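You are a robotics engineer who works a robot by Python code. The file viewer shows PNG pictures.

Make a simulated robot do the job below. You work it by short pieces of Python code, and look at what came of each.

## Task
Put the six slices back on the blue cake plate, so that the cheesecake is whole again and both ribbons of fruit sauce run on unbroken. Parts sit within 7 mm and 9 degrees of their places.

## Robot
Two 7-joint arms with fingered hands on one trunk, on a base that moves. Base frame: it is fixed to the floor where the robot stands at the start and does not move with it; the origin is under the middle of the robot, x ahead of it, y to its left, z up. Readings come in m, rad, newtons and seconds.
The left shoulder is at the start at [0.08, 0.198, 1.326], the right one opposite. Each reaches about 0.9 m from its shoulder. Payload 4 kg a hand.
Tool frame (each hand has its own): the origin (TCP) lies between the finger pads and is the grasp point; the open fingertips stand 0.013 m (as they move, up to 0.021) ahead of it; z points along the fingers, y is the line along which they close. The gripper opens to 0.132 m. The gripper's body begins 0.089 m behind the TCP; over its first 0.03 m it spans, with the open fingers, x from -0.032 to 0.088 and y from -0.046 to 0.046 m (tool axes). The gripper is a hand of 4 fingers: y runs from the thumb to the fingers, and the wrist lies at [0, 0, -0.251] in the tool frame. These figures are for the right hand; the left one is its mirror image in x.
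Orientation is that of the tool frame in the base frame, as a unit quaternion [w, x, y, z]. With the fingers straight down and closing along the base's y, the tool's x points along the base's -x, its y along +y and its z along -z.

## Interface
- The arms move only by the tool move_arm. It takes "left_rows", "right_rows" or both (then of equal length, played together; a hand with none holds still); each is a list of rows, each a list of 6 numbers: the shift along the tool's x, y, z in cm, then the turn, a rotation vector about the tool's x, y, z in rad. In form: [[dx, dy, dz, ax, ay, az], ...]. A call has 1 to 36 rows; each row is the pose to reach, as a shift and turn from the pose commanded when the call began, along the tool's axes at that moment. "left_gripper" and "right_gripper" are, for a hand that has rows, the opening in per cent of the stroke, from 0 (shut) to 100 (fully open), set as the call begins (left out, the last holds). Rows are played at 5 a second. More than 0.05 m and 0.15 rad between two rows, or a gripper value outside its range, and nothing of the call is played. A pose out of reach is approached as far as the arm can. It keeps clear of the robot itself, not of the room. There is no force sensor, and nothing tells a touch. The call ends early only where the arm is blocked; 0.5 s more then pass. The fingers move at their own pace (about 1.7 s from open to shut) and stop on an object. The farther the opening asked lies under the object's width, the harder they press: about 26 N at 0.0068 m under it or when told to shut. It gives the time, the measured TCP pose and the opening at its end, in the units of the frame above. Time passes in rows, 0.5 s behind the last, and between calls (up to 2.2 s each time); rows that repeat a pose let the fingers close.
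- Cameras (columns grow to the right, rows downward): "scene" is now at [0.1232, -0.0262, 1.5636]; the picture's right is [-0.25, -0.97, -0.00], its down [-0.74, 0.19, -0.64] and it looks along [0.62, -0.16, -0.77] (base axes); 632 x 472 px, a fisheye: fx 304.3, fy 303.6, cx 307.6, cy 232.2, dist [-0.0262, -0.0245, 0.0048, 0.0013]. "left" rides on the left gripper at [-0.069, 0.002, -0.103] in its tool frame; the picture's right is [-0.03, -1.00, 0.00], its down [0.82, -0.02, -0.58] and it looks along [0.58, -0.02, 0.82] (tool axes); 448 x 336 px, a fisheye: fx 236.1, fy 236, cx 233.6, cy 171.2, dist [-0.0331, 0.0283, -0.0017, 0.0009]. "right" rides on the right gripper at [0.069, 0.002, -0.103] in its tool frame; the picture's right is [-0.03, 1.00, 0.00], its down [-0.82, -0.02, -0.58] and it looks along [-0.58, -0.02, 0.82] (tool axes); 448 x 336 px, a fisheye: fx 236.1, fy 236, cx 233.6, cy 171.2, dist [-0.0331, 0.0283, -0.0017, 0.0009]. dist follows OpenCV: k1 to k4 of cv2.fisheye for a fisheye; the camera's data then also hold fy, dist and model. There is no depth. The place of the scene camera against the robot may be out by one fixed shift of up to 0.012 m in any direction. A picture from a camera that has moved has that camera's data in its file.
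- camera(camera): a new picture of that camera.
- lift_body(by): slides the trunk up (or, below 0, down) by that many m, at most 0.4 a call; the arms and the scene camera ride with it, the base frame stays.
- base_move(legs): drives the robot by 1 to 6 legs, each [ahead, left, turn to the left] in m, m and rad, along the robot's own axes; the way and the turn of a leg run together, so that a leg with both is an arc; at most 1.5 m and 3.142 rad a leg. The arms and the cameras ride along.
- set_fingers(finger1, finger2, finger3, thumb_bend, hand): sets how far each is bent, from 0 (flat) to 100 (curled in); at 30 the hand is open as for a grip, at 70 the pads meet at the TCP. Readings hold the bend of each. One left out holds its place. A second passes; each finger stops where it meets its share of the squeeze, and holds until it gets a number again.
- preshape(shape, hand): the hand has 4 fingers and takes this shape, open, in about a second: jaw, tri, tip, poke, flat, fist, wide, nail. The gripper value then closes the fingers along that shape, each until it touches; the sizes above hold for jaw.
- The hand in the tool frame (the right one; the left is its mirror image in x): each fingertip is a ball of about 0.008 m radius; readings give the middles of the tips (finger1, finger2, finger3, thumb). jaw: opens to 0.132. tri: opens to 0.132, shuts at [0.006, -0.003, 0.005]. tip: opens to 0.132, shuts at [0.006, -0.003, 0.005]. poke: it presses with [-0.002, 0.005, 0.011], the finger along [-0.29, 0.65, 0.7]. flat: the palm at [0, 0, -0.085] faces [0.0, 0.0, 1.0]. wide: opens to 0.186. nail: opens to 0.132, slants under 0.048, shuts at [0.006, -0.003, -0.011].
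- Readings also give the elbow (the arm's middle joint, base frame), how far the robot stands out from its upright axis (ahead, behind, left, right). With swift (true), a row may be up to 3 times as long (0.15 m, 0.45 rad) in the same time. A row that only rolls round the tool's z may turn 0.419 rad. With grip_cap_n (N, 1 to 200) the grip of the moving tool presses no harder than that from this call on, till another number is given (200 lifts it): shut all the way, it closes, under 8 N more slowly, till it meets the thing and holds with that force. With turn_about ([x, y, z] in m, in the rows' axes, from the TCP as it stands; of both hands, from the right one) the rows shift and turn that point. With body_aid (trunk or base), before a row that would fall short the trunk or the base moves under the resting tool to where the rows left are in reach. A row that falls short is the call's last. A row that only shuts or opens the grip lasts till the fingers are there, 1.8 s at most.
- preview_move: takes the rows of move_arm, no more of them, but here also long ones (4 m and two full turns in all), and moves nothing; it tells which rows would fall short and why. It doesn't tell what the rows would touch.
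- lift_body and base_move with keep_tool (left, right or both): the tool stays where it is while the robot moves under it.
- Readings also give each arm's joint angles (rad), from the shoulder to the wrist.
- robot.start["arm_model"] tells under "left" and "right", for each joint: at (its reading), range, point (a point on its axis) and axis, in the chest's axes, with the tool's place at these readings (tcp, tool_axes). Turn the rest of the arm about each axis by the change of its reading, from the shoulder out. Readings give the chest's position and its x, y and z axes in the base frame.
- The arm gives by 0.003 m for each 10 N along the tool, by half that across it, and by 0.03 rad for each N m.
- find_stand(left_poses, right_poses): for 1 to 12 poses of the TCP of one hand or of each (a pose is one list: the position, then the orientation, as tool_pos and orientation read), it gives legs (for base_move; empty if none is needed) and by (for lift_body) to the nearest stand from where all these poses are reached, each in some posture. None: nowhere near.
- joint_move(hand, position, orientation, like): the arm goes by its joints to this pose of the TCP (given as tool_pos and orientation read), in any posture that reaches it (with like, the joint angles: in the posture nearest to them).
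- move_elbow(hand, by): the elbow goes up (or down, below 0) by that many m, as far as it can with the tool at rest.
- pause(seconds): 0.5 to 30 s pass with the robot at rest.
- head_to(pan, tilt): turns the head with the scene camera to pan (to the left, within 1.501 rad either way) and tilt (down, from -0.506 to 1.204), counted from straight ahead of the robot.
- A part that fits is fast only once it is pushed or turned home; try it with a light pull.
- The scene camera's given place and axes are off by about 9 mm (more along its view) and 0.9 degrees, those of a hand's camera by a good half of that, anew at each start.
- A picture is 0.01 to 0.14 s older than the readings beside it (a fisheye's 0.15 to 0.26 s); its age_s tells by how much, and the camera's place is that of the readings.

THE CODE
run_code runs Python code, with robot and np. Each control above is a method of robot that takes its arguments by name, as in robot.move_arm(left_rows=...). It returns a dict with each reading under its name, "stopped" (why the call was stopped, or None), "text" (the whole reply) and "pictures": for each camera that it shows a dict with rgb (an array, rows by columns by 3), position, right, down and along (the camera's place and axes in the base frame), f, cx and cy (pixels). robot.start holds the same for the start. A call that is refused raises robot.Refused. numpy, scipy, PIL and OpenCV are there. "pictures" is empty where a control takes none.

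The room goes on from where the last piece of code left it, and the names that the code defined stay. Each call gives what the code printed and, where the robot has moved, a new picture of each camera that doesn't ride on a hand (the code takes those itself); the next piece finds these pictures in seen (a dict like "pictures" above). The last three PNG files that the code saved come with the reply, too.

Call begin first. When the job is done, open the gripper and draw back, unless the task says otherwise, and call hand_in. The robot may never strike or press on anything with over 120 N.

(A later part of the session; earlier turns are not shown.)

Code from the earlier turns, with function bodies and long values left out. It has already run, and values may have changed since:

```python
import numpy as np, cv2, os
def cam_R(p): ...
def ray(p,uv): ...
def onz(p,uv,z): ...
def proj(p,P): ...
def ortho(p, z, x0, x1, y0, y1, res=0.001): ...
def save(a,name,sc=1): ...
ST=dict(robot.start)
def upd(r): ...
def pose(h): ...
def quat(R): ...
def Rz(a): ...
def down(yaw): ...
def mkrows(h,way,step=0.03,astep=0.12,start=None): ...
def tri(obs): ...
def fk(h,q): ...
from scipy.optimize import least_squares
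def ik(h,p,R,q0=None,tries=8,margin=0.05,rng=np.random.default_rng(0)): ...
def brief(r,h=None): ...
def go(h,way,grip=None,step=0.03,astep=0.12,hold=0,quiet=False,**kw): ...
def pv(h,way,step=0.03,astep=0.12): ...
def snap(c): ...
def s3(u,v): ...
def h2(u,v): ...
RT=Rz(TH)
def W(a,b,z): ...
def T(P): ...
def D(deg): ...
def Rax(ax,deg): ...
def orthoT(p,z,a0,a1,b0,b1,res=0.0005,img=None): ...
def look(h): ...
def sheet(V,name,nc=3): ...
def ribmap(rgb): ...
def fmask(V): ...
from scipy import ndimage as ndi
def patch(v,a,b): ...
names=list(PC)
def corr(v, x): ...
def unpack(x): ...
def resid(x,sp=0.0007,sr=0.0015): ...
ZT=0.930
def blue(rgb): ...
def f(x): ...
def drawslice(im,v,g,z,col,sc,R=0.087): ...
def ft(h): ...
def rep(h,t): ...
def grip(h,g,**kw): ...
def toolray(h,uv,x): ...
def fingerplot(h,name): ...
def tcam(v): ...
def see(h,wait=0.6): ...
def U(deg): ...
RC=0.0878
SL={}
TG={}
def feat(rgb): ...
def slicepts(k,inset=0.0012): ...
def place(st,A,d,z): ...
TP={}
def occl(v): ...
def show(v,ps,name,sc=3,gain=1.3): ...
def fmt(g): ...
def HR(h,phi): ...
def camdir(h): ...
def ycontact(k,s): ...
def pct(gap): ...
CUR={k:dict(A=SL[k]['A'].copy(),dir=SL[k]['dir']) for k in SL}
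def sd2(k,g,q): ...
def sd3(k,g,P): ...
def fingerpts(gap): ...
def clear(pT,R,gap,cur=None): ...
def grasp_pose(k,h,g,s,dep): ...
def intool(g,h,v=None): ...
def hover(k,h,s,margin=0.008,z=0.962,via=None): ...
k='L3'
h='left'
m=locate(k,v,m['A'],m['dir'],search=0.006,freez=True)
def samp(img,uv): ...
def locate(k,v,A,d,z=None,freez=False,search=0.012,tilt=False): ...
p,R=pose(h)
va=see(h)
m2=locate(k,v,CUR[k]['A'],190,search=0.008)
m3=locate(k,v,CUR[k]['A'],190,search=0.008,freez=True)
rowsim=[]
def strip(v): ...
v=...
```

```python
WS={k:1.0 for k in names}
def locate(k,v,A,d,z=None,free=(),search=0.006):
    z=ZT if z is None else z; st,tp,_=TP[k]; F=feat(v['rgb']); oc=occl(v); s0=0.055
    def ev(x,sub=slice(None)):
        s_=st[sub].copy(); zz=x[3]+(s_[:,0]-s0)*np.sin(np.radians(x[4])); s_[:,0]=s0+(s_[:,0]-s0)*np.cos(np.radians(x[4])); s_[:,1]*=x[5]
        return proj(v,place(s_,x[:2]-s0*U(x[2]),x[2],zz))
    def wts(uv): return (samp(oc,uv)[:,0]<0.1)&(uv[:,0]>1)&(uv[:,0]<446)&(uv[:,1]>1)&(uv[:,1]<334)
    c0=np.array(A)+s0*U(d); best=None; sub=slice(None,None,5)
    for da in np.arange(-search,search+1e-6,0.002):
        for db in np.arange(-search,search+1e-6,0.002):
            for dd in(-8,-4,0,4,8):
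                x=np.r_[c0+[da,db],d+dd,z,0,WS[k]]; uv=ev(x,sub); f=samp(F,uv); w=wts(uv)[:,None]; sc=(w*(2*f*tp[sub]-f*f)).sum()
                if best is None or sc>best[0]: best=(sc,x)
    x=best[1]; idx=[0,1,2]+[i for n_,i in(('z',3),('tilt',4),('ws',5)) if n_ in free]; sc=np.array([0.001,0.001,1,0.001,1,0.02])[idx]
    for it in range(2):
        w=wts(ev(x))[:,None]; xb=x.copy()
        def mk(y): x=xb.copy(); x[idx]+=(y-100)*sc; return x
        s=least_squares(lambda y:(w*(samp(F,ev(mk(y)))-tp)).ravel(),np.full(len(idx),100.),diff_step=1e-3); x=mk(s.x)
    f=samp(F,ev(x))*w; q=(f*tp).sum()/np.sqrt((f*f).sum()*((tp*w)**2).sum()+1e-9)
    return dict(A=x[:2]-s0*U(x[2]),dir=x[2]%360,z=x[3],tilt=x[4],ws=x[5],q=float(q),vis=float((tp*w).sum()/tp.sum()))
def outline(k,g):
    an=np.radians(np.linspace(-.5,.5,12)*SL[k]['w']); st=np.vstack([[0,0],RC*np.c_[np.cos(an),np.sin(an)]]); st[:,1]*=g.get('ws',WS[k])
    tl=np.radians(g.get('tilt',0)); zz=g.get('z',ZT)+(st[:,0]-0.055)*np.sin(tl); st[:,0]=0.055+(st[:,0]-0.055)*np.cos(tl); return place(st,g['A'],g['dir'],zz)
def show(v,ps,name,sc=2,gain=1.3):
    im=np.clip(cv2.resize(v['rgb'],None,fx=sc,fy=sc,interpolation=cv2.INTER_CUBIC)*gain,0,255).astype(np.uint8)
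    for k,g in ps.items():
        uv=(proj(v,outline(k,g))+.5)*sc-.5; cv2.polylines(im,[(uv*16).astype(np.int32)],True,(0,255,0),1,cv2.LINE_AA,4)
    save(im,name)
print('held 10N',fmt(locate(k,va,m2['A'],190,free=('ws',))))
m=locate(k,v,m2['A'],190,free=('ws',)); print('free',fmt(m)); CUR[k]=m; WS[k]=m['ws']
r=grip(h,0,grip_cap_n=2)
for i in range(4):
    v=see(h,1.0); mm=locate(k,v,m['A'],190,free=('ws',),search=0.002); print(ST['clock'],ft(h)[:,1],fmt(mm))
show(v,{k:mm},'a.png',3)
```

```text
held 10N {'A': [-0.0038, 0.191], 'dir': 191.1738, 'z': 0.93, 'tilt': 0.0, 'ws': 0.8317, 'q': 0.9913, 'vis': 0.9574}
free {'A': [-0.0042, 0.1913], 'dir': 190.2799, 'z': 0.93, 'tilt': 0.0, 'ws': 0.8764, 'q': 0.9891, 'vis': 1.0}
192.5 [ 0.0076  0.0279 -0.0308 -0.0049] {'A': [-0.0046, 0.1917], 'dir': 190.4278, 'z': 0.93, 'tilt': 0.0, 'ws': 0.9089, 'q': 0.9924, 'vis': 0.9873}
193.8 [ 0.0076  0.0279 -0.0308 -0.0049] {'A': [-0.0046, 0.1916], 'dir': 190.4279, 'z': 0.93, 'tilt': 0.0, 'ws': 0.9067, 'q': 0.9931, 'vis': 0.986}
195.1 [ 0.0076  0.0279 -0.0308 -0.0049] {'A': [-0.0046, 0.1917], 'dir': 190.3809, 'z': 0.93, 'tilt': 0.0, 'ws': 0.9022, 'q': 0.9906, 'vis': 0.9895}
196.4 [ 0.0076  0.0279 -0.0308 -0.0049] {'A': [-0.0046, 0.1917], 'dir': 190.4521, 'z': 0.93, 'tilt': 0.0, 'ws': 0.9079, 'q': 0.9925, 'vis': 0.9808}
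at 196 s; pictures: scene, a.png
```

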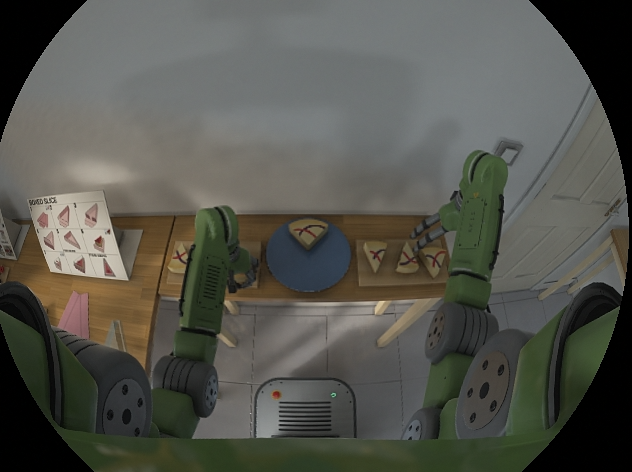

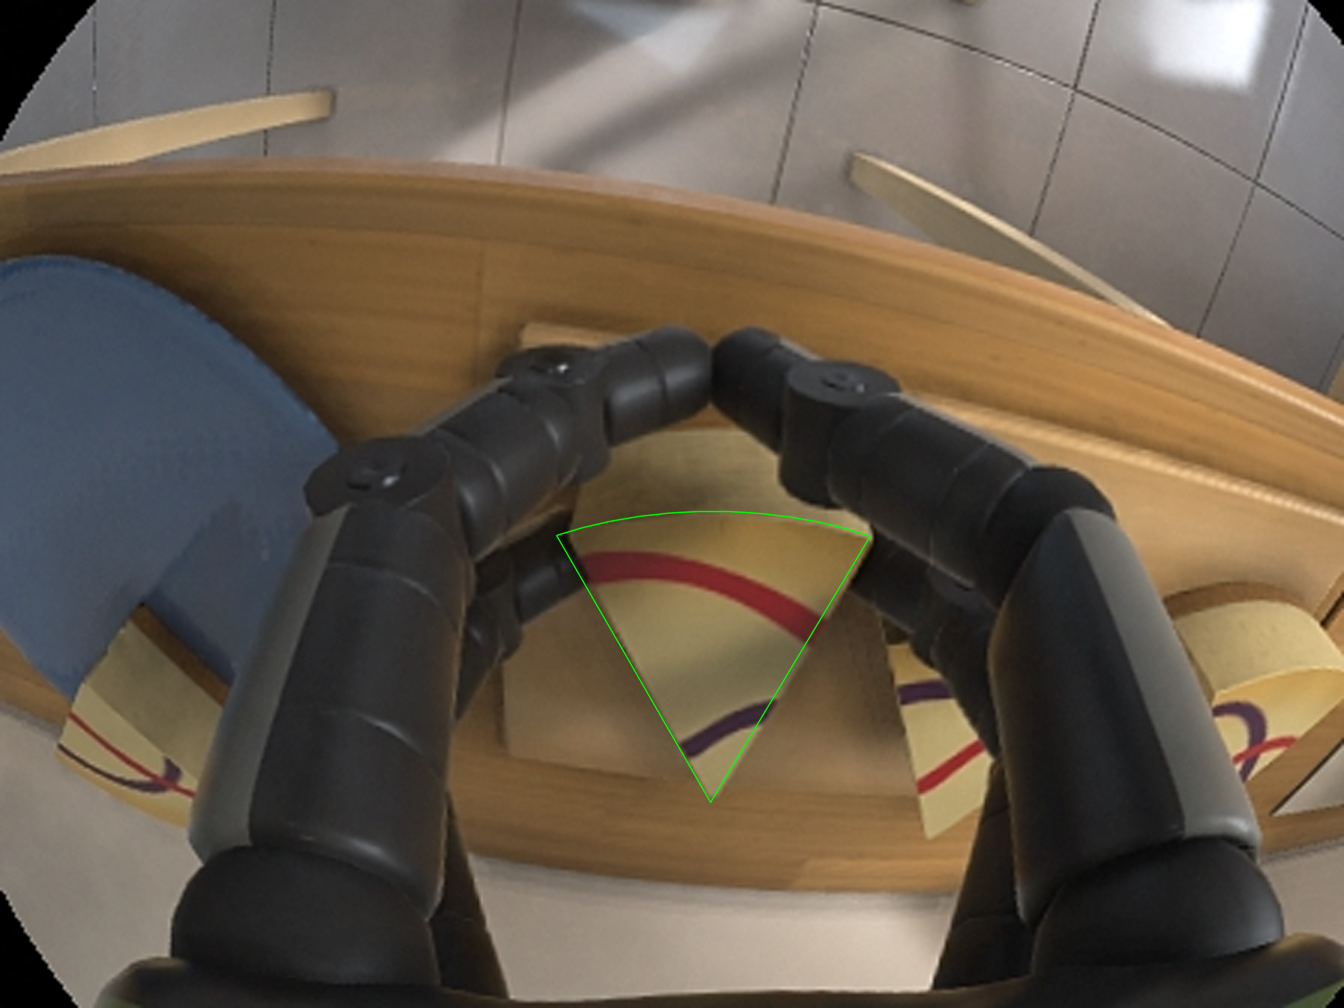

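```python
p,R=pose(h); go(h,[(p+RT@[0.014,-0.025,0.001],None)],step=0.003)
v=see(h); mm=locate(k,v,m['A']+[0.014,-0.025],190,free=('ws',),search=0.01); print(ft(h)[:,1],fmt(mm),fmt(intool(mm,h))); show(v,{k:mm,'L2':CUR['L2']},'a.png',2)
CUR[k]=mm
def ycontact(k,s): t=np.tan(np.radians(SL[k]['w']/2))*WS[k]; return s*t+0.008*np.hypot(1,t)
def sd2(k,g,q):
    u=U(g['dir']); d=q-g['A']; s=d@u; t=abs(d@np.array([-u[1],u[0]])); hh=np.arctan(np.tan(np.radians(SL[k]['w']/2))*WS[k]); e=np.array([np.cos(hh),np.sin(hh)])
    pt=np.c_[s,t]; l=np.clip(pt@e,0,RC); de=np.linalg.norm(pt-l[:,None]*e,axis=1); r=np.hypot(s,t); ins=np.arctan2(t,s)<hh
    return np.where(ins,np.where(r<RC,-np.minimum(de,RC-r),r-RC),de)
cur=dict(CUR)
for kk,hh in(('L3','left'),('L2','left'),('L1','left'),('R3','right'),('R2','right'),('R1','right')):
    g=cur[kk]
    for so in(0.064,0.070):
      for dep in(0.009,0.013):
        gap=2*(ycontact(kk,so)-0.008); c=g['A']+(so-0.018)*U(g['dir']); print(kk,so,dep,round(gap,4),clear([*c,ZT-dep+0.005],HR(hh,g['dir']),gap+0.008,cur))
    cur.pop(kk)
```

```text
left joints allow a turn about the tool's z of: [4.189, -1.92]
left [0.7155 0.102  0.9246] yaw 178.9 z [ 0. -0. -1.] gap 0.0106 q [-0.136, -0.447, 1.08, 1.086, 2.41, 2.128, 1.14]
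[ 0.0076  0.0284 -0.0308 -0.0049] {'A': [0.0095, 0.1659], 'dir': 190.3894, 'z': 0.93, 'tilt': 0.0, 'ws': 0.9056, 'q': 0.9915, 'vis': 0.9903} {'s': 0.0711, 't': -0.0009, 'ang': 0.9356, 'dz': 0.0054}
L3 0.064 0.009 0.0404 {'L2': 5.3, 'L3': 3.8, 'wall_a': 0.005}
L3 0.064 0.013 0.0404 {'L2': 2.9, 'L3': 3.8, 'wall_a': 0.005}
L3 0.07 0.009 0.0441 {'L2': 5.7, 'L3': 3.8, 'wall_a': -0.001}
L3 0.07 0.013 0.0441 {'L2': 3.6, 'L3': 3.8, 'wall_a': -0.001}
L2 0.064 0.009 0.06 {'L1': 3.6, 'L2': 3.6, 'wall_a': 0.001}
L2 0.064 0.013 0.06 {'L1': 1.9, 'L2': 3.6, 'wall_a': 0.001}
L2 0.07 0.009 0.0654 {'L1': 3.9, 'L2': 3.6, 'wall_a': -0.005}
L2 0.07 0.013 0.0654 {'L1': 2.2, 'L2': 3.6, 'wall_a': -0.005}
L1 0.064 0.009 0.0621 {'L1': 3.6, 'wall_a': 0.01}
L1 0.064 0.013 0.0621 {'L1': 3.6, 'wall_a': 0.01}
L1 0.07 0.009 0.0678 {'L1': 3.6, 'wall_a': 0.004}
L1 0.07 0.013 0.0678 {'L1': 3.6, 'wall_a': 0.004}
R3 0.064 0.009 0.0702 {'R2': -6.0, 'R3': 3.5, 'wall_a': -0.008}
R3 0.064 0.013 0.0702 {'R2': -8.5, 'R3': 3.5, 'wall_a': -0.008}
R3 0.07 0.009 0.0766 {'R2': -6.2, 'R3': 3.5, 'wall_a': -0.002}
R3 0.07 0.013 0.0766 {'R2': -8.4, 'R3': 3.5, 'wall_a': -0.002}
R2 0.064 0.009 0.0483 {'R1': 4.3, 'R2': 3.8, 'wall_a': 0.011}
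R2 0.064 0.013 0.0483 {'R1': 2.2, 'R2': 3.8, 'wall_a': 0.011}
R2 0.07 0.009 0.0527 {'R1': 5.0, 'R2': 3.8, 'wall_a': 0.005}
R2 0.07 0.013 0.0527 {'R1': 3.1, 'R2': 3.8, 'wall_a': 0.005}
R1 0.064 0.009 0.0529 {'R1': 3.7, 'wall_a': 0.014}
R1 0.064 0.013 0.0529 {'R1': 3.7, 'wall_a': 0.014}
R1 0.07 0.009 0.0577 {'R1': 3.7, 'wall_a': 0.02}
R1 0.07 0.013 0.0577 {'R1': 3.7, 'wall_a': 0.02}
at 202 s; pictures: scene, a.png
```

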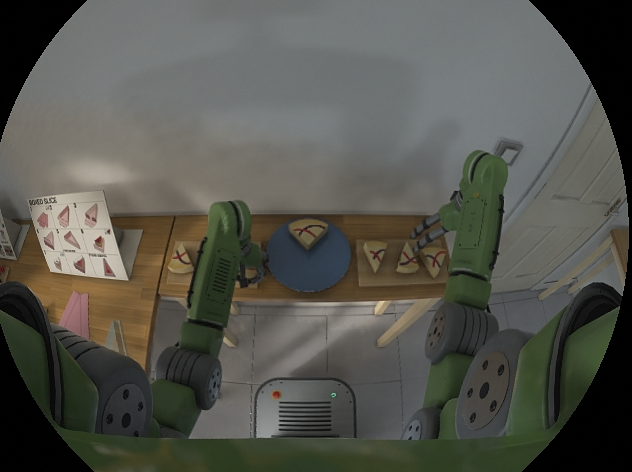

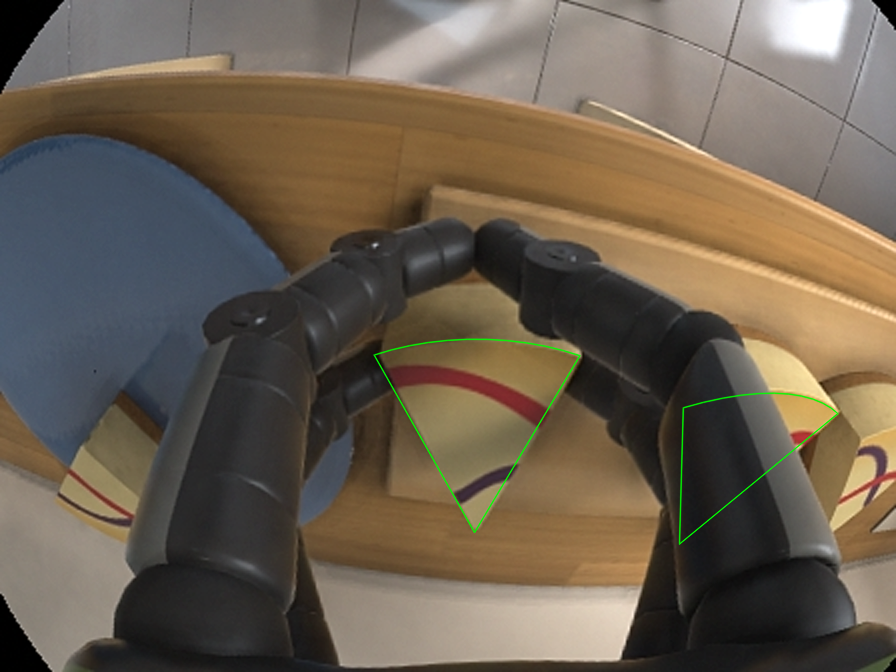

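```python
WS['L3']=0.89
def grasp_pose(k,h,g,so,dep):
    c=g['A']+(so-0.018)*U(g['dir']); return W(*c,ZT-dep+0.005),HR(h,g['dir'])
def intool(g,h,v=None):
    p,R=pose(h) if v is None else v['tool']; pT=T(p); x=RT.T@R[:,0]*(1 if h=='right' else -1); phi=np.degrees(np.arctan2(x[1],x[0])); u=U(phi); d=g['A']-pT[:2]
    return dict(so=-(d@u)+0.018,t=d@np.array([-u[1],u[0]]),ang=(g['dir']-phi+180)%360-180,dz=g.get('z',ZT)-pT[2])
grip(h,pct(0.053)); upd(robot.pause(seconds=0.7))
p,R=pose(h); go(h,[(p+[0,0,0.038],None)],step=0.01,quiet=True)
so=0.069; P,R=grasp_pose(k,h,CUR[k],so,0.012); go(h,[(np.r_[P[:2],0.962],R)],step=0.015,quiet=True)
v=see(h); m=locate(k,v,CUR[k]['A'],CUR[k]['dir'],free=('ws',)); print(fmt(m),fmt(intool(m,h)))
assert m['q']>0.96 and np.linalg.norm(m['A']-CUR[k]['A'])<0.005
CUR[k]=m; P,R=grasp_pose(k,h,m,so,0.012); go(h,[(P+[0,0,0.022],R),(P,R)],step=0.008,quiet=True)
v=see(h); m=locate(k,v,CUR[k]['A'],CUR[k]['dir'],free=('ws',)); print(fmt(m),fmt(intool(m,h))); show(v,{k:m,'L2':CUR['L2']},'a.png',2)
r=grip(h,0,grip_cap_n=2); v=see(h,2.0); m=locate(k,v,m['A'],m['dir'],free=('ws',)); print(ft(h)[:,1],fmt(m),fmt(intool(m,h))); show(v,{k:m},'b.png',2)
p,R=pose(h); go(h,[(p+[0,0,0.010],None)],step=0.002,quiet=True)
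v=see(h,1.0); m1=locate(k,v,m['A'],m['dir'],z=ZT+0.008,free=('z',)); print(ft(h)[:,1],fmt(m1),fmt(intool(m1,h))); show(v,{k:m1},'c.png',2)
```

```text
{'A': [0.0091, 0.1664], 'dir': 191.0876, 'z': 0.93, 'tilt': 0.0, 'ws': 0.9715, 'q': 0.9925, 'vis': 0.9106} {'so': 0.068, 't': -0.0011, 'ang': 0.6026, 'dz': -0.0342}
{'A': [0.0102, 0.1652], 'dir': 188.3894, 'z': 0.93, 'tilt': 0.0, 'ws': 0.9858, 'q': 0.9874, 'vis': 0.7621} {'so': 0.0701, 't': 0.0005, 'ang': -2.5543, 'dz': 0.0068}
[ 0.0293  0.0171 -0.0182 -0.0298] {'A': [0.0101, 0.1648], 'dir': 189.8468, 'z': 0.93, 'tilt': 0.0, 'ws': 0.9474, 'q': 0.9891, 'vis': 0.7601} {'so': 0.0699, 't': 0.0008, 'ang': -1.0967, 'dz': 0.0071}
[ 0.0289  0.0171 -0.0182 -0.0298] {'A': [0.0103, 0.1667], 'dir': 189.8087, 'z': 0.938, 'tilt': 0.0, 'ws': 0.89, 'q': 0.9849, 'vis': 0.7621} {'so': 0.0701, 't': 0.0003, 'ang': -1.1348, 'dz': 0.0056}
at 216 s; pictures: scene, a.png, b.png, c.png
```

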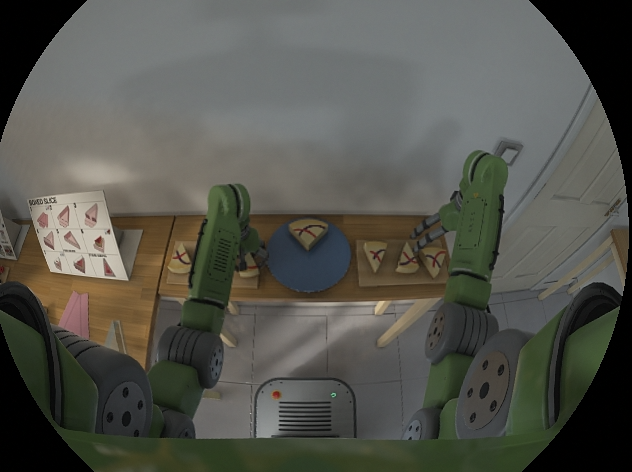

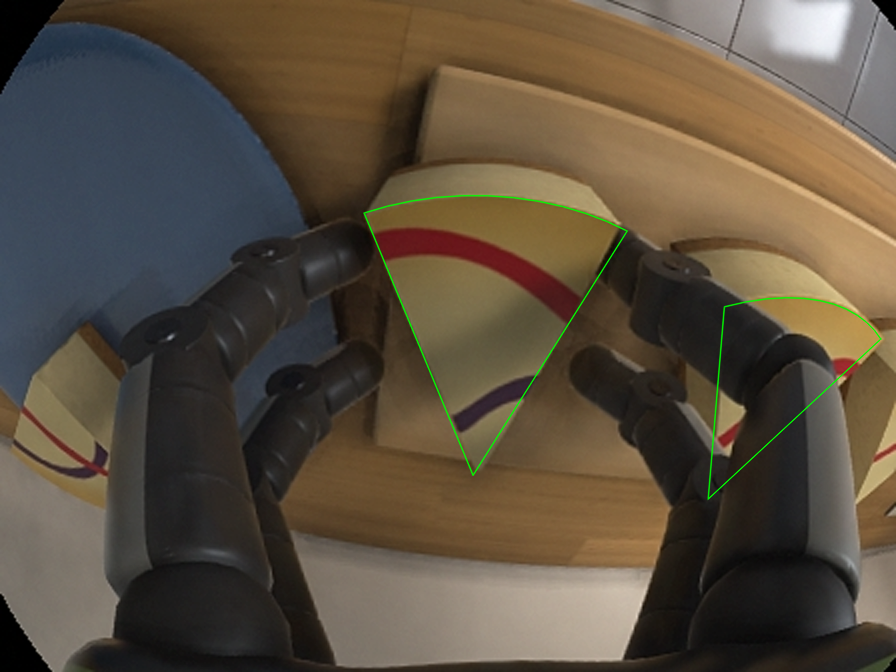

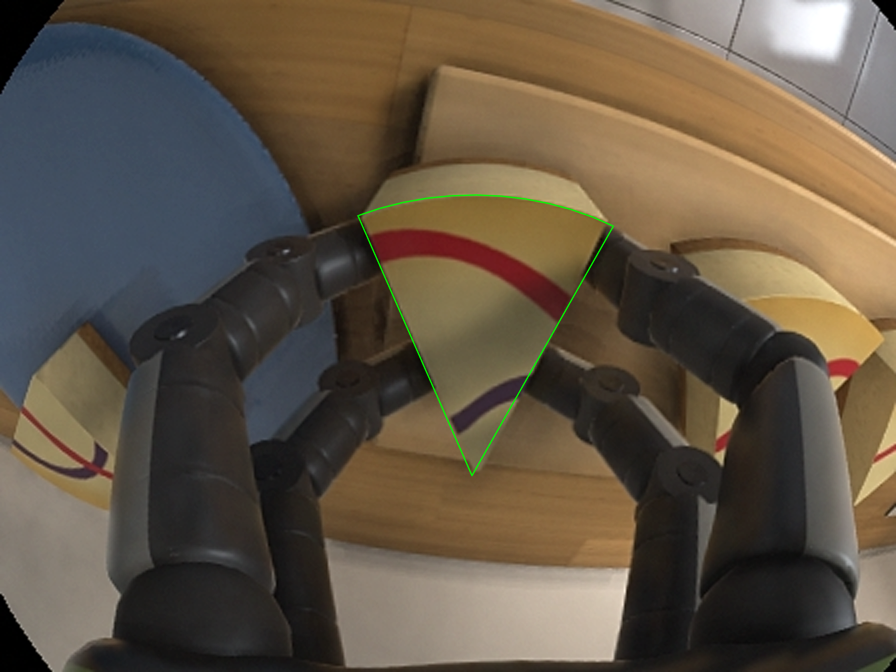

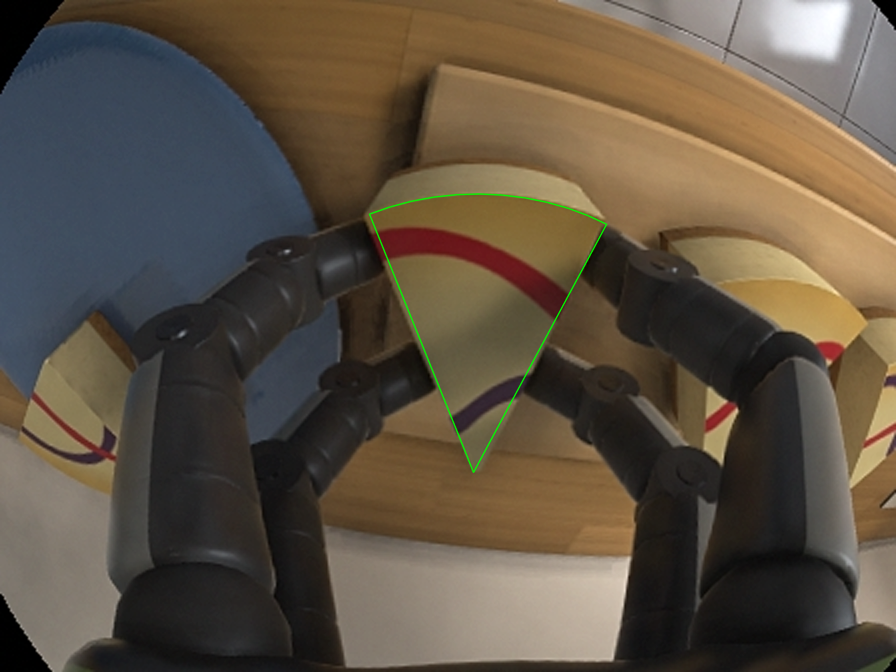

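```python
WS['L3']=0.98
p,R=pose(h); go(h,[(p-[0,0,0.0105],None)],step=0.002,quiet=True)
grip(h,pct(0.058)); v=see(h,1.0); m=locate(k,v,m['A'],m['dir'],free=('ws',)); print('released',fmt(m)); CUR[k]=m
p,R=pose(h); go(h,[(p+[0,0,0.038],None)],step=0.01,quiet=True)
SI=0.057
def pregap(k,si=SI,mar=0.009): return 2*(ycontact(k,si)-0.008)+mar
def outer_clear(k,si,gap): return np.hypot(si+0.036,gap/2+0.008)-RC-0.008
print('pregap',pregap(k),'outer pair clearance to rim',outer_clear(k,SI,pregap(k)))
P,R=grasp_pose(k,h,CUR[k],SI+0.036,0.012); go(h,[(np.r_[P[:2],0.962],R)],step=0.015,quiet=True,grip=pct(pregap(k)))
v=see(h,1.0); m=locate(k,v,CUR[k]['A'],CUR[k]['dir'],free=('ws',)); print(fmt(m),fmt(intool(m,h)))
assert m['q']>0.96 and np.linalg.norm(m['A']-CUR[k]['A'])<0.005
CUR[k]=m; P,R=grasp_pose(k,h,m,SI+0.036,0.012); print(clear(T(P),R,pregap(k))); go(h,[(P+[0,0,0.022],R),(P,R)],step=0.008,quiet=True)
v=see(h); m=locate(k,v,CUR[k]['A'],CUR[k]['dir'],free=('ws',)); print(fmt(m),fmt(intool(m,h))); show(v,{k:m,'L2':CUR['L2']},'a.png',2)
r=grip(h,0,grip_cap_n=2); v=see(h,2.0); m=locate(k,v,m['A'],m['dir'],free=('ws',)); print(ft(h)[:,1],fmt(m),fmt(intool(m,h))); show(v,{k:m},'b.png',2)
p,R=pose(h); go(h,[(p+[0,0,0.010],None)],step=0.002,quiet=True)
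v=see(h,1.0); WS[k]=m['ws']; m1=locate(k,v,m['A'],m['dir'],z=ZT+0.008,free=('z','tilt')); WS[k]=0.98; print(ft(h)[:,1],fmt(m1),fmt(intool(m1,h))); show(v,{k:m1},'c.png',2)
```

```text
released {'A': [0.0099, 0.1658], 'dir': 189.7331, 'z': 0.93, 'tilt': 0.0, 'ws': 1.0194, 'q': 0.9894, 'vis': 0.755}
pregap 0.049444468939369206 outer pair clearance to rim 0.0027887652255013037
{'A': [0.0093, 0.166], 'dir': 191.2604, 'z': 0.93, 'tilt': 0.0, 'ws': 0.99, 'q': 0.9932, 'vis': 1.0} {'so': 0.0938, 't': -0.0001, 'ang': 1.2336, 'dz': -0.0322}
{'L2': 4.5, 'L3': 2.8, 'wall_a': -0.023}
{'A': [0.0097, 0.1653], 'dir': 190.6135, 'z': 0.93, 'tilt': 0.0, 'ws': 0.995, 'q': 0.9901, 'vis': 0.7617} {'so': 0.0923, 't': 0.0015, 'ang': -0.33, 'dz': 0.0072}
[ 0.0076  0.0255 -0.0249 -0.0054] {'A': [0.0116, 0.1657], 'dir': 190.61, 'z': 0.93, 'tilt': 0.0, 'ws': 0.951, 'q': 0.9834, 'vis': 0.7854} {'so': 0.0946, 't': 0.0015, 'ang': -0.3334, 'dz': 0.0062}
[ 0.0076  0.0255 -0.0249 -0.0054] {'A': [0.0177, 0.165], 'dir': 188.3284, 'z': 0.9324, 'tilt': -1.612, 'ws': 0.951, 'q': 0.9756, 'vis': 0.7925} {'so': 0.1004, 't': 0.0023, 'ang': -2.6151, 'dz': -0.0001}
at 231 s; pictures: scene, a.png, b.png, c.png
```

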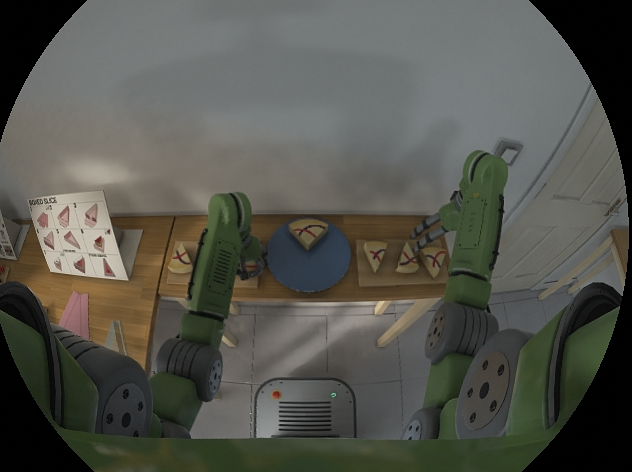

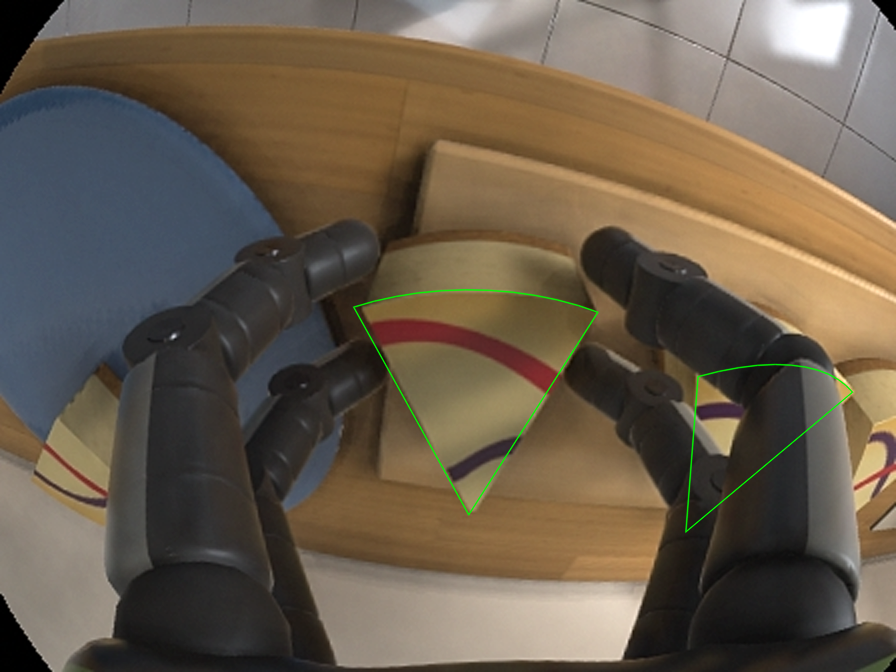

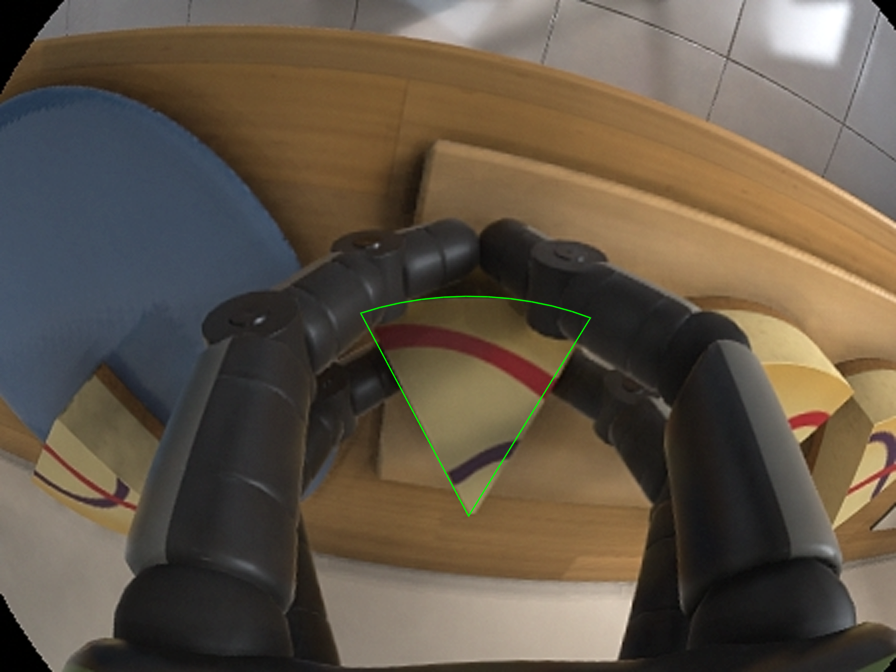

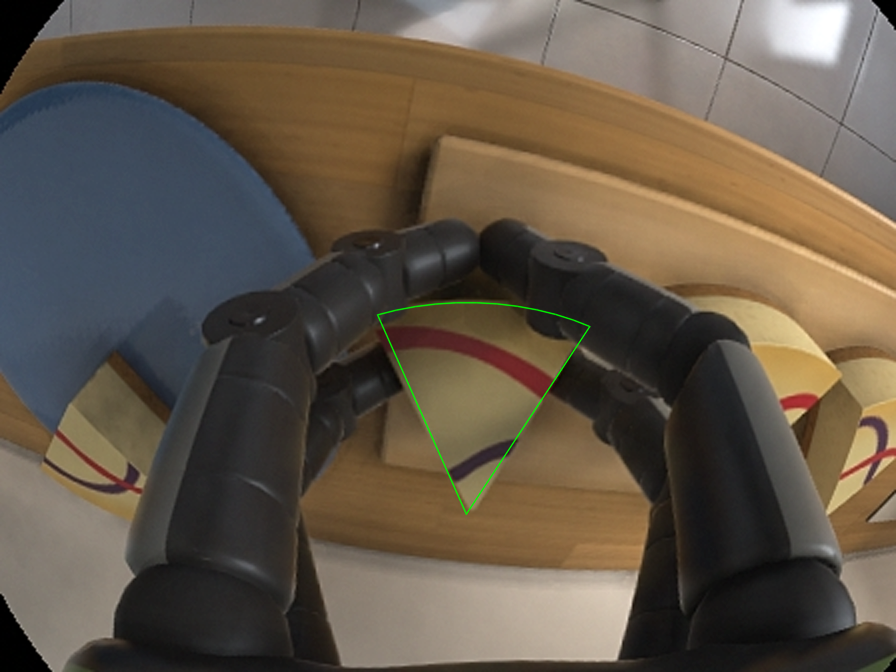

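```python
def crop(v): return np.clip(v['rgb'][130:280,160:320]*1.5,0,255).astype(np.uint8)
seq=[crop(v)]
p,R=pose(h); go(h,[(p+[0,0,0.008],None)],step=0.002,quiet=True)
for t in(0.6,3,5):
    v=see(h,t); seq.append(crop(v))
save(np.hstack(seq),'a.png',3); print(ft(h)[:,1])
print(fmt(locate(k,v,m['A'],m['dir'],z=ZT+0.016,free=('tilt','ws'))),pose(h)[0])
```

```text
[ 0.0076  0.0255 -0.0249 -0.0054]
{'A': [0.0137, 0.1644], 'dir': 190.0117, 'z': 0.946, 'tilt': 0.6037, 'ws': 0.9536, 'q': 0.9801, 'vis': 0.7892} [0.7309 0.1005 0.9409]
at 241 s; pictures: scene, a.png
```

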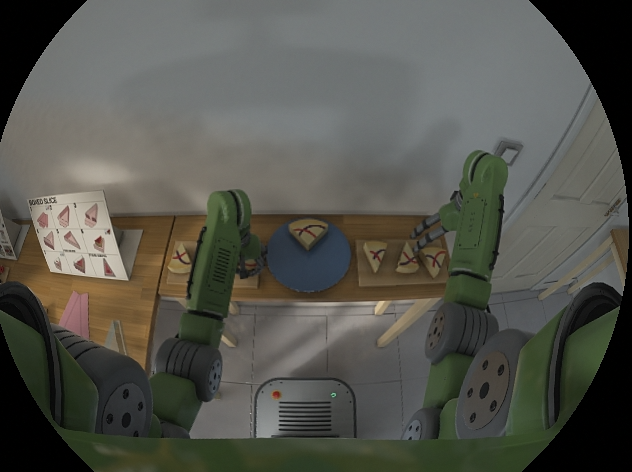

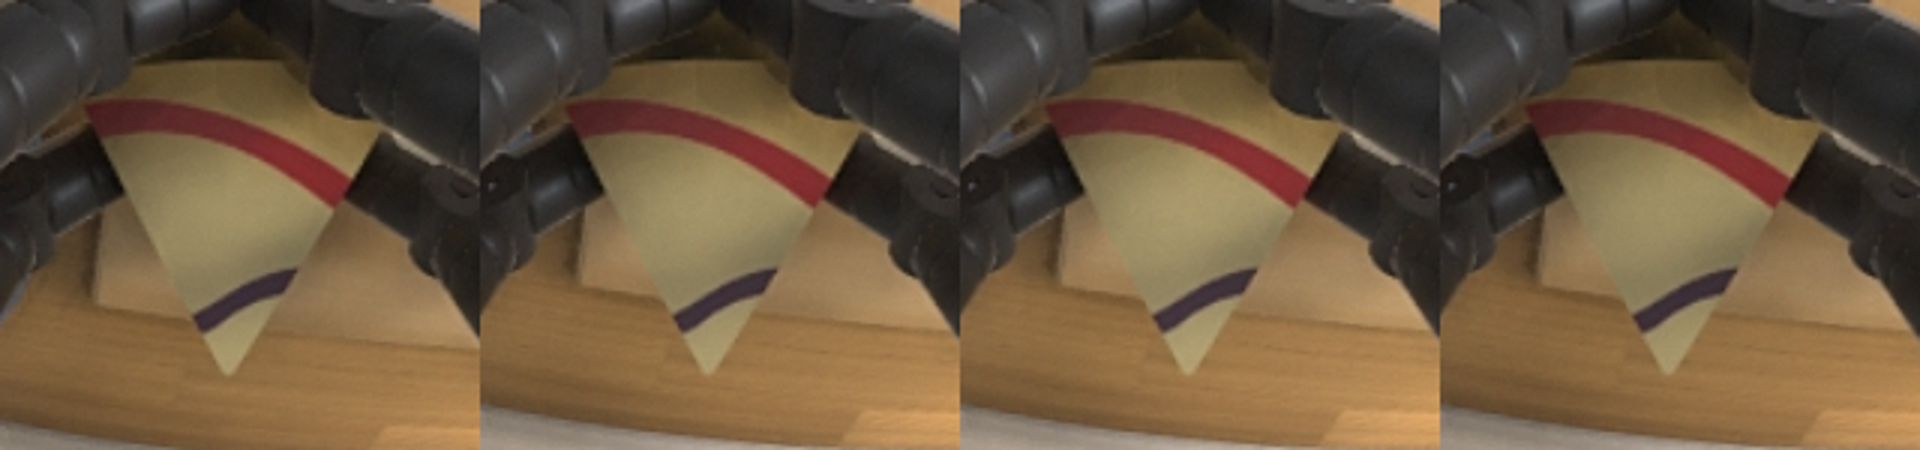

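```python
C=np.array([0.0107,-0.0088])
def hand_for(h,rel,A,d,dz):
    phi=d-rel['ang']; u=U(phi); c=np.array(A)+(rel['so']-0.018)*u-rel['t']*np.array([-u[1],u[0]])
    return W(*c,ZT-rel['dz']+dz),HR(h,phi)
def carry_way(k,h,rel,keys,step=0.012,astep=5):
    # keys: (com a, com b, dir, lift)
    way=[]; worst={}; others={kk:g for kk,g in CUR.items() if kk!=k}
    for k0,k1 in zip(keys[:-1],keys[1:]):
        k0=np.array(k0,float);k1=np.array(k1,float); n=max(1,int(np.ceil(max(np.linalg.norm((k1-k0)[[0,1,3]])/step,abs(k1[2]-k0[2])/astep))))
        for i in range(1,n+1):
            x=k0+(k1-k0)*i/n; A=x[:2]-0.057*U(x[2]); P,R=hand_for(h,rel,A,x[2],x[3]); way.append((P,R))
            c=clear(T(P),R,pregap(k),others); o=T(outline(k,dict(A=A,dir=x[2]))); o=np.vstack([o,[o[0]+(o[j]-o[0])*t for j in(1,-1) for t in np.linspace(0,1,12)]]); o[:,2]=ZT-0.039+x[3]
            for kk,g in others.items():
                dd=sd3(kk,g,o).min()
                if dd<0.03: c['s_'+kk]=round(float(dd)*1000,1)
            for kk,val in c.items(): worst[kk]=(max if kk=='wall_a' else min)(worst.get(kk,val),val)
    return way,worst
def play(h,way,**kw):
    for i in range(0,len(way),34):
        r=go(h,way[i:i+34],step=0.03,astep=0.14,quiet=True,**kw)
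        if r.get('stopped') or 'short' in r['text']: print(r['text']); raise RuntimeError('short')
    brief(r,h)
def com(A,d): return np.array(A)+0.057*U(d)
rel=dict(so=0.0948,t=0.0015,ang=-0.3,dz=0.007)
c0=com(m['A'],190.6); dS=66; AS=C+0.041*U(dS)
keys=[(*c0,190.6,0.018),(-0.03,0.085,190.6,0.018),(-0.01,0.085,dS,0.018),(*com(AS,dS),dS,0.018)]
way,worst=carry_way(k,h,rel,keys); print(len(way),worst)
print(carry_way(k,h,rel,[keys[-1],(*com(AS,dS),dS,0.0)])[1])
print(robot.preview_move(left_rows=mkrows(h,way[3::4]+[way[-1]],1,1))['text'])
```

```text
37 {'L2': 23.4, 'wall_a': 0.138, 'P': 13.7, 's_P': 18.1}
{'P': 12.3, 'wall_a': 0.138, 's_P': 18.1}
every row is in reach
left fingertips at the last pose, as now bent (base frame): [[0.845, 0.046, 0.936], [0.81, 0.026, 0.936], [0.852, -0.002, 0.936], [0.857, 0.039, 0.936]]
at 241 s; pictures: scene
```

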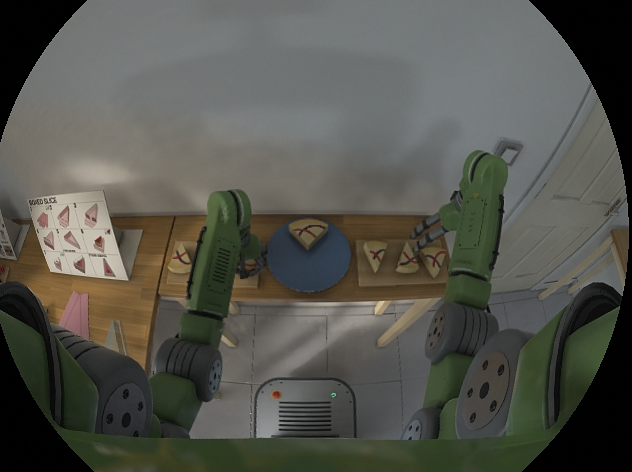

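```python
AS=C+0.036*U(dS)
keys=[(*c0,190.6,0.018),(-0.03,0.085,190.6,0.018),(-0.01,0.085,dS,0.018),(*com(AS,dS),dS,0.018)]
way,worst=carry_way(k,h,rel,keys); print(worst)
play(h,way)
v=see(h); m=locate(k,v,AS,dS,z=ZT+0.017,free=('ws',)); print(ft(h)[:,1],fmt(m),fmt(intool(m,h)))
mp=locate('P',v,CUR['P']['A'],CUR['P']['dir']); print('P',fmt(mp))
show(v,{k:m,'P':CUR['P']},'a.png',2)
```

```text
{'L2': 23.4, 'wall_a': 0.136, 'P': 9.5, 's_P': 16.0}
   left joints allow a turn about the tool's z of: [2.269, -3.84]
left [0.8394 0.0204 0.9391] yaw 56.1 z [ 0.007 -0.001 -1.   ] gap 0.0099 q [-0.215, 0.19, 0.949, 0.426, 2.536, 1.888, -0.796]
[ 0.0076  0.0255 -0.0249 -0.0054] {'A': [0.0287, 0.0239], 'dir': 68.4364, 'z': 0.947, 'tilt': 0.0, 'ws': 0.9024, 'q': 0.9912, 'vis': 0.7406} {'so': 0.0934, 't': -0.0002, 'ang': 1.7849, 'dz': 0.0079}
P {'A': [0.0116, -0.0058], 'dir': 0.21, 'z': 0.93, 'tilt': 0.0, 'ws': 1.0, 'q': 0.9839, 'vis': 0.9726}
at 250 s; pictures: scene, a.png
```

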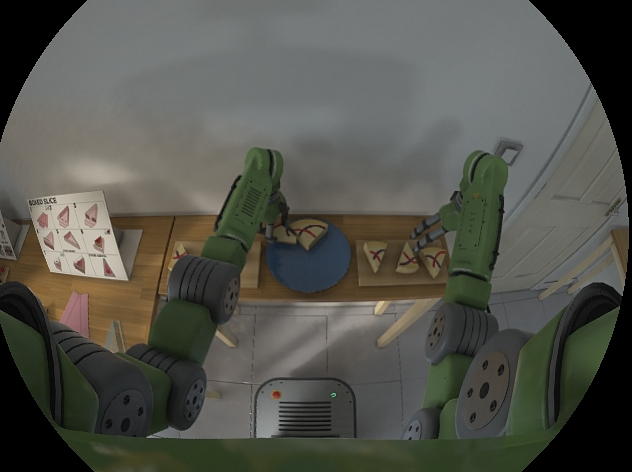

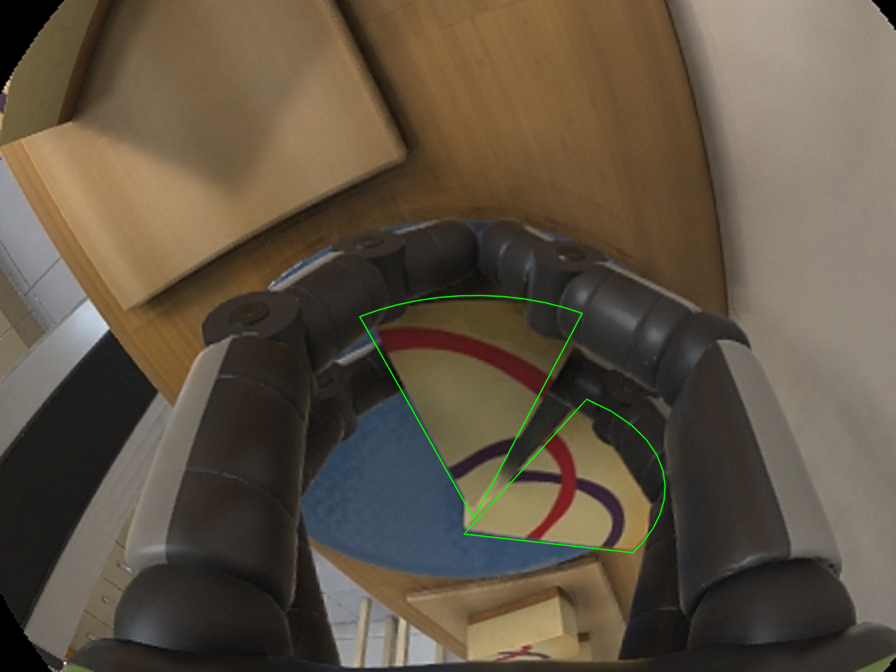

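```python
p,R=pose(h); go(h,[(np.r_[p[:2],0.9215],None)],step=0.003,quiet=True)
v=see(h); m=locate(k,v,AS,dS,free=('ws',)); print(fmt(m),fmt(intool(m,h)))
grip(h,pct(0.052)); v=see(h,0.8); m=locate(k,v,AS,dS,free=('ws',)); print('released',fmt(m),fmt(intool(m,h))); show(v,{k:m,'P':CUR['P']},'a.png',2); CUR[k]=m
p,R=pose(h); go(h,[(p+[0,0,0.04],None)],step=0.008,quiet=True)
TILT=12
def push_pose(h,A,d,side,dep=0.012,back=0.0,gap=0.132):
    # side=+1: camera toward d+90; the finger pair on the rim side touches the rim
    u=U(d); R=HR(h,d+90*side); ax=np.array([-u[1],u[0],0]); R=Rax(ax,TILT)@R
    yw=RT.T@R[:,1]; sg=np.sign(yw[:2]@u); tip=np.array([0,sg*(gap/2+0.008),0.005])
    c=np.array(A)+(np.sqrt((RC+0.008)**2-0.018**2)+back)*u
    return W(*c,ZT-dep)-R@tip,R
P,R=push_pose(h,m['A'],m['dir'],1,back=0.008); print(T(P),RT.T@R[:,2],clear(T(P),R,0.132),clear(T(push_pose(h,C,60,1)[0]),push_pose(h,C,60,1)[1],0.132,{'P':CUR['P']}))
p,R0_=pose(h)
go(h,[(W(0.02,0.06,0.99),R0_),(np.r_[P[:2],0.99],R)],grip=None,step=0.02,quiet=True); grip(h,100)
v=see(h,1.0); m=locate(k,v,m['A'],m['dir'],free=('ws',)); mp=locate('P',v,CUR['P']['A'],CUR['P']['dir']); print(fmt(m),fmt(mp)); show(v,{k:m,'P':mp},'b.png',3)
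```

```text
{'A': [0.027, 0.0226], 'dir': 66.3079, 'z': 0.93, 'tilt': 0.0, 'ws': 0.9418, 'q': 0.9944, 'vis': 0.7434} {'so': 0.096, 't': 0.0014, 'ang': -0.3431, 'dz': 0.0059}
released {'A': [0.0269, 0.0219], 'dir': 66.9176, 'z': 0.93, 'tilt': 0.0, 'ws': 0.9779, 'q': 0.9944, 'vis': 0.746} {'so': 0.096, 't': 0.0009, 'ang': 0.2662, 'dz': 0.0069}
[0.03897687 0.05016612 0.9382762 ] [-0.08151262 -0.19126673 -0.9781476 ] {'L3': 7.9, 'P': 10.8, 'wall_a': 0.097} {'P': 8.4, 'wall_a': 0.088}
{'A': [0.0282, 0.0242], 'dir': 66.8454, 'z': 0.93, 'tilt': 0.0, 'ws': 0.96, 'q': 0.9964, 'vis': 0.7607} {'A': [0.0111, -0.0072], 'dir': 0.3569, 'z': 0.93, 'tilt': 0.0, 'ws': 1.0, 'q': 0.9921, 'vis': 0.7673}
at 261 s; pictures: scene, a.png, b.png
```

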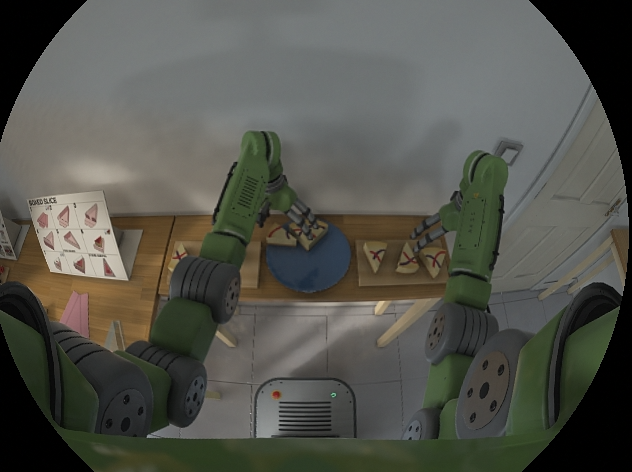

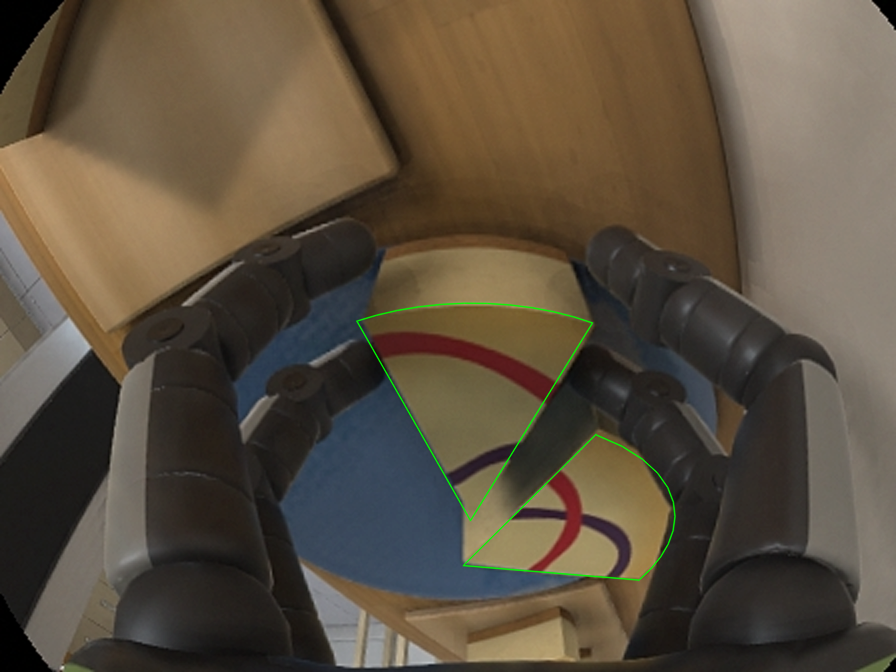

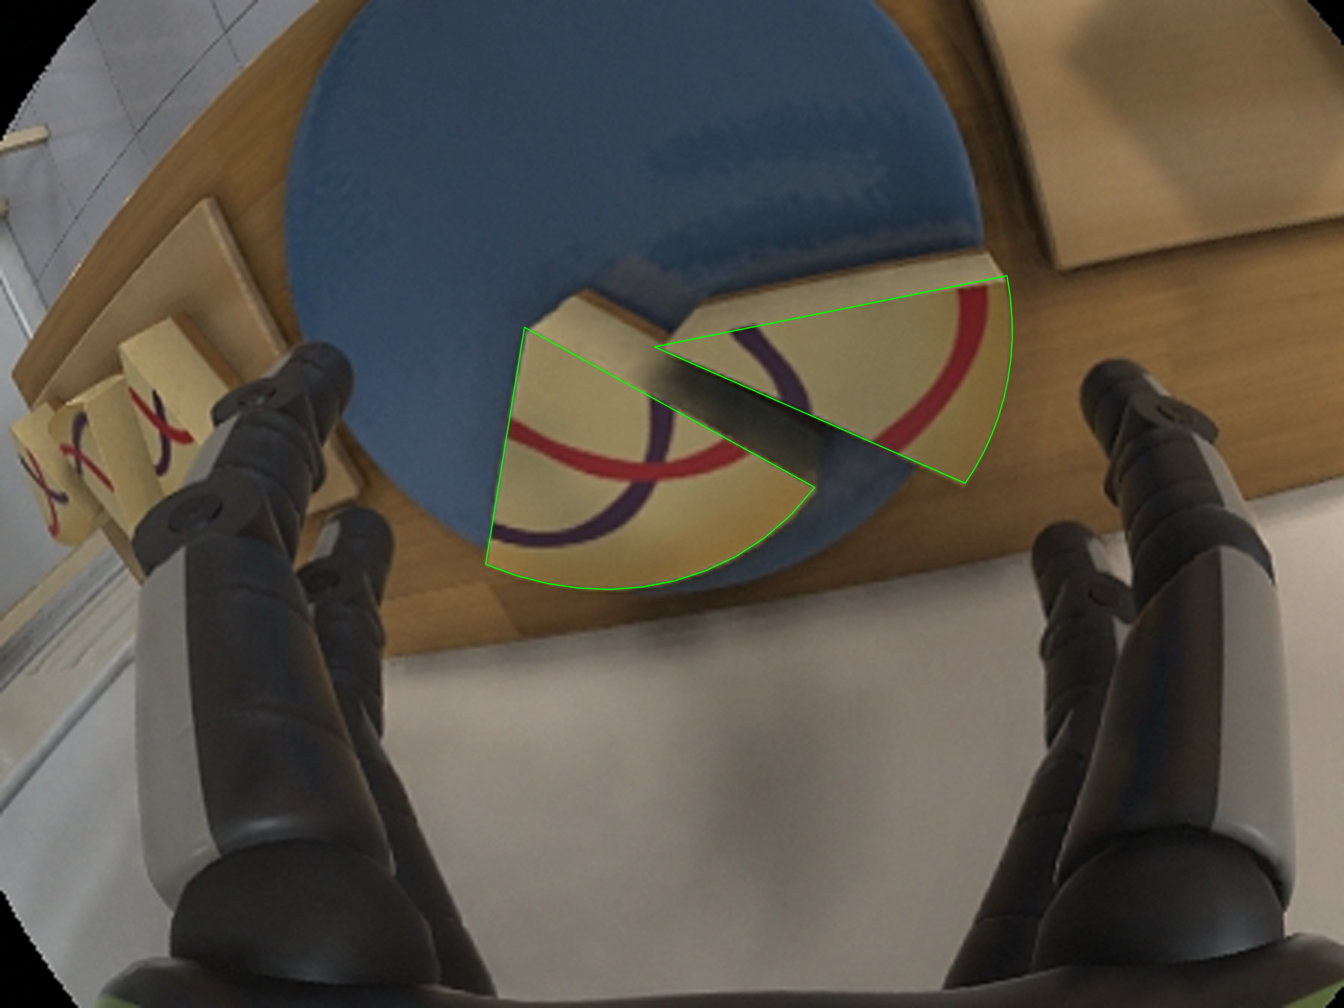

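```python
PLACED=['P']
def meas(h,k,guess,name=None,wait=0.6,search=0.006):
    v=see(h,wait); m=locate(k,v,guess['A'],guess['dir'],search=search); ps={k:m}; offs=[]
    for kk in PLACED:
        if kk==k: continue
        g=locate(kk,v,CUR[kk]['A'],CUR[kk]['dir'],search=0.002); ps[kk]=g
    gp=ps['P']; Cv=gp['A']+[-0.0003,0.0004]
    for kk,g in ps.items():
        u=U(TG[kk]); d=g['A']-Cv
        print(f"  {kk}: rad {1000*d@u:.1f} tan {1000*(d@[-u[1],u[0]]):.1f} ang {(g['dir']-TG[kk]+180)%360-180:.1f} q {g['q']:.3f} vis {g['vis']:.2f}",end=';')
    print(' Cv',Cv.round(4))
    if name: show(v,ps,name,3)
    return v,m,Cv,ps
def push_way(h,side,A0,d0,A1,d1,step=0.003,back=0.0,dep=0.012):
    n=max(1,int(np.ceil(np.linalg.norm(np.array(A1)-A0)/step))); dd=(d1-d0+180)%360-180
    return [push_pose(h,np.array(A0)+(np.array(A1)-A0)*i/n,d0+dd*i/n,side,back=back,dep=dep) for i in range(n+1)]
CUR[k]=m; side=1
P,R=push_pose(h,m['A'],m['dir'],side,back=0.008); go(h,[(P+[0,0,0.025],R),(P,R)],step=0.008,quiet=True)
v,m,Cv,ps=meas(h,k,m,'a.png'); print(ft(h).tolist())
A1=Cv+0.012*U(61); way=push_way(h,side,m['A'],m['dir'],A1,61)
go(h,way,step=0.003,quiet=True)
v,m,Cv,ps=meas(h,k,dict(A=A1,dir=61),'b.png'); print(ft(h).tolist(),m['A']-A1)
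```

```text
L3: rad 35.4 tan 0.5 ang 5.7 q 0.993 vis 0.76;  P: rad 0.3 tan -0.4 ang -0.0 q 0.991 vis 0.70; Cv [ 0.0105 -0.0058]
[[-0.0188, 0.075, 0.0047], [0.0182, 0.0744, 0.0062], [0.0179, -0.0739, 0.0043], [-0.0187, -0.0743, 0.0055]]
  L3: rad 14.6 tan 1.3 ang 3.5 q 0.992 vis 0.76;  P: rad 0.3 tan -0.4 ang 0.1 q 0.991 vis 0.74; Cv [ 0.0104 -0.0073]
[[-0.0188, 0.075, 0.0047], [0.0182, 0.0744, 0.0062], [0.0178, -0.0748, 0.0045], [-0.0193, -0.0751, 0.0048]] [0.00026798 0.00132471]
at 267 s; pictures: scene, a.png, b.png
```

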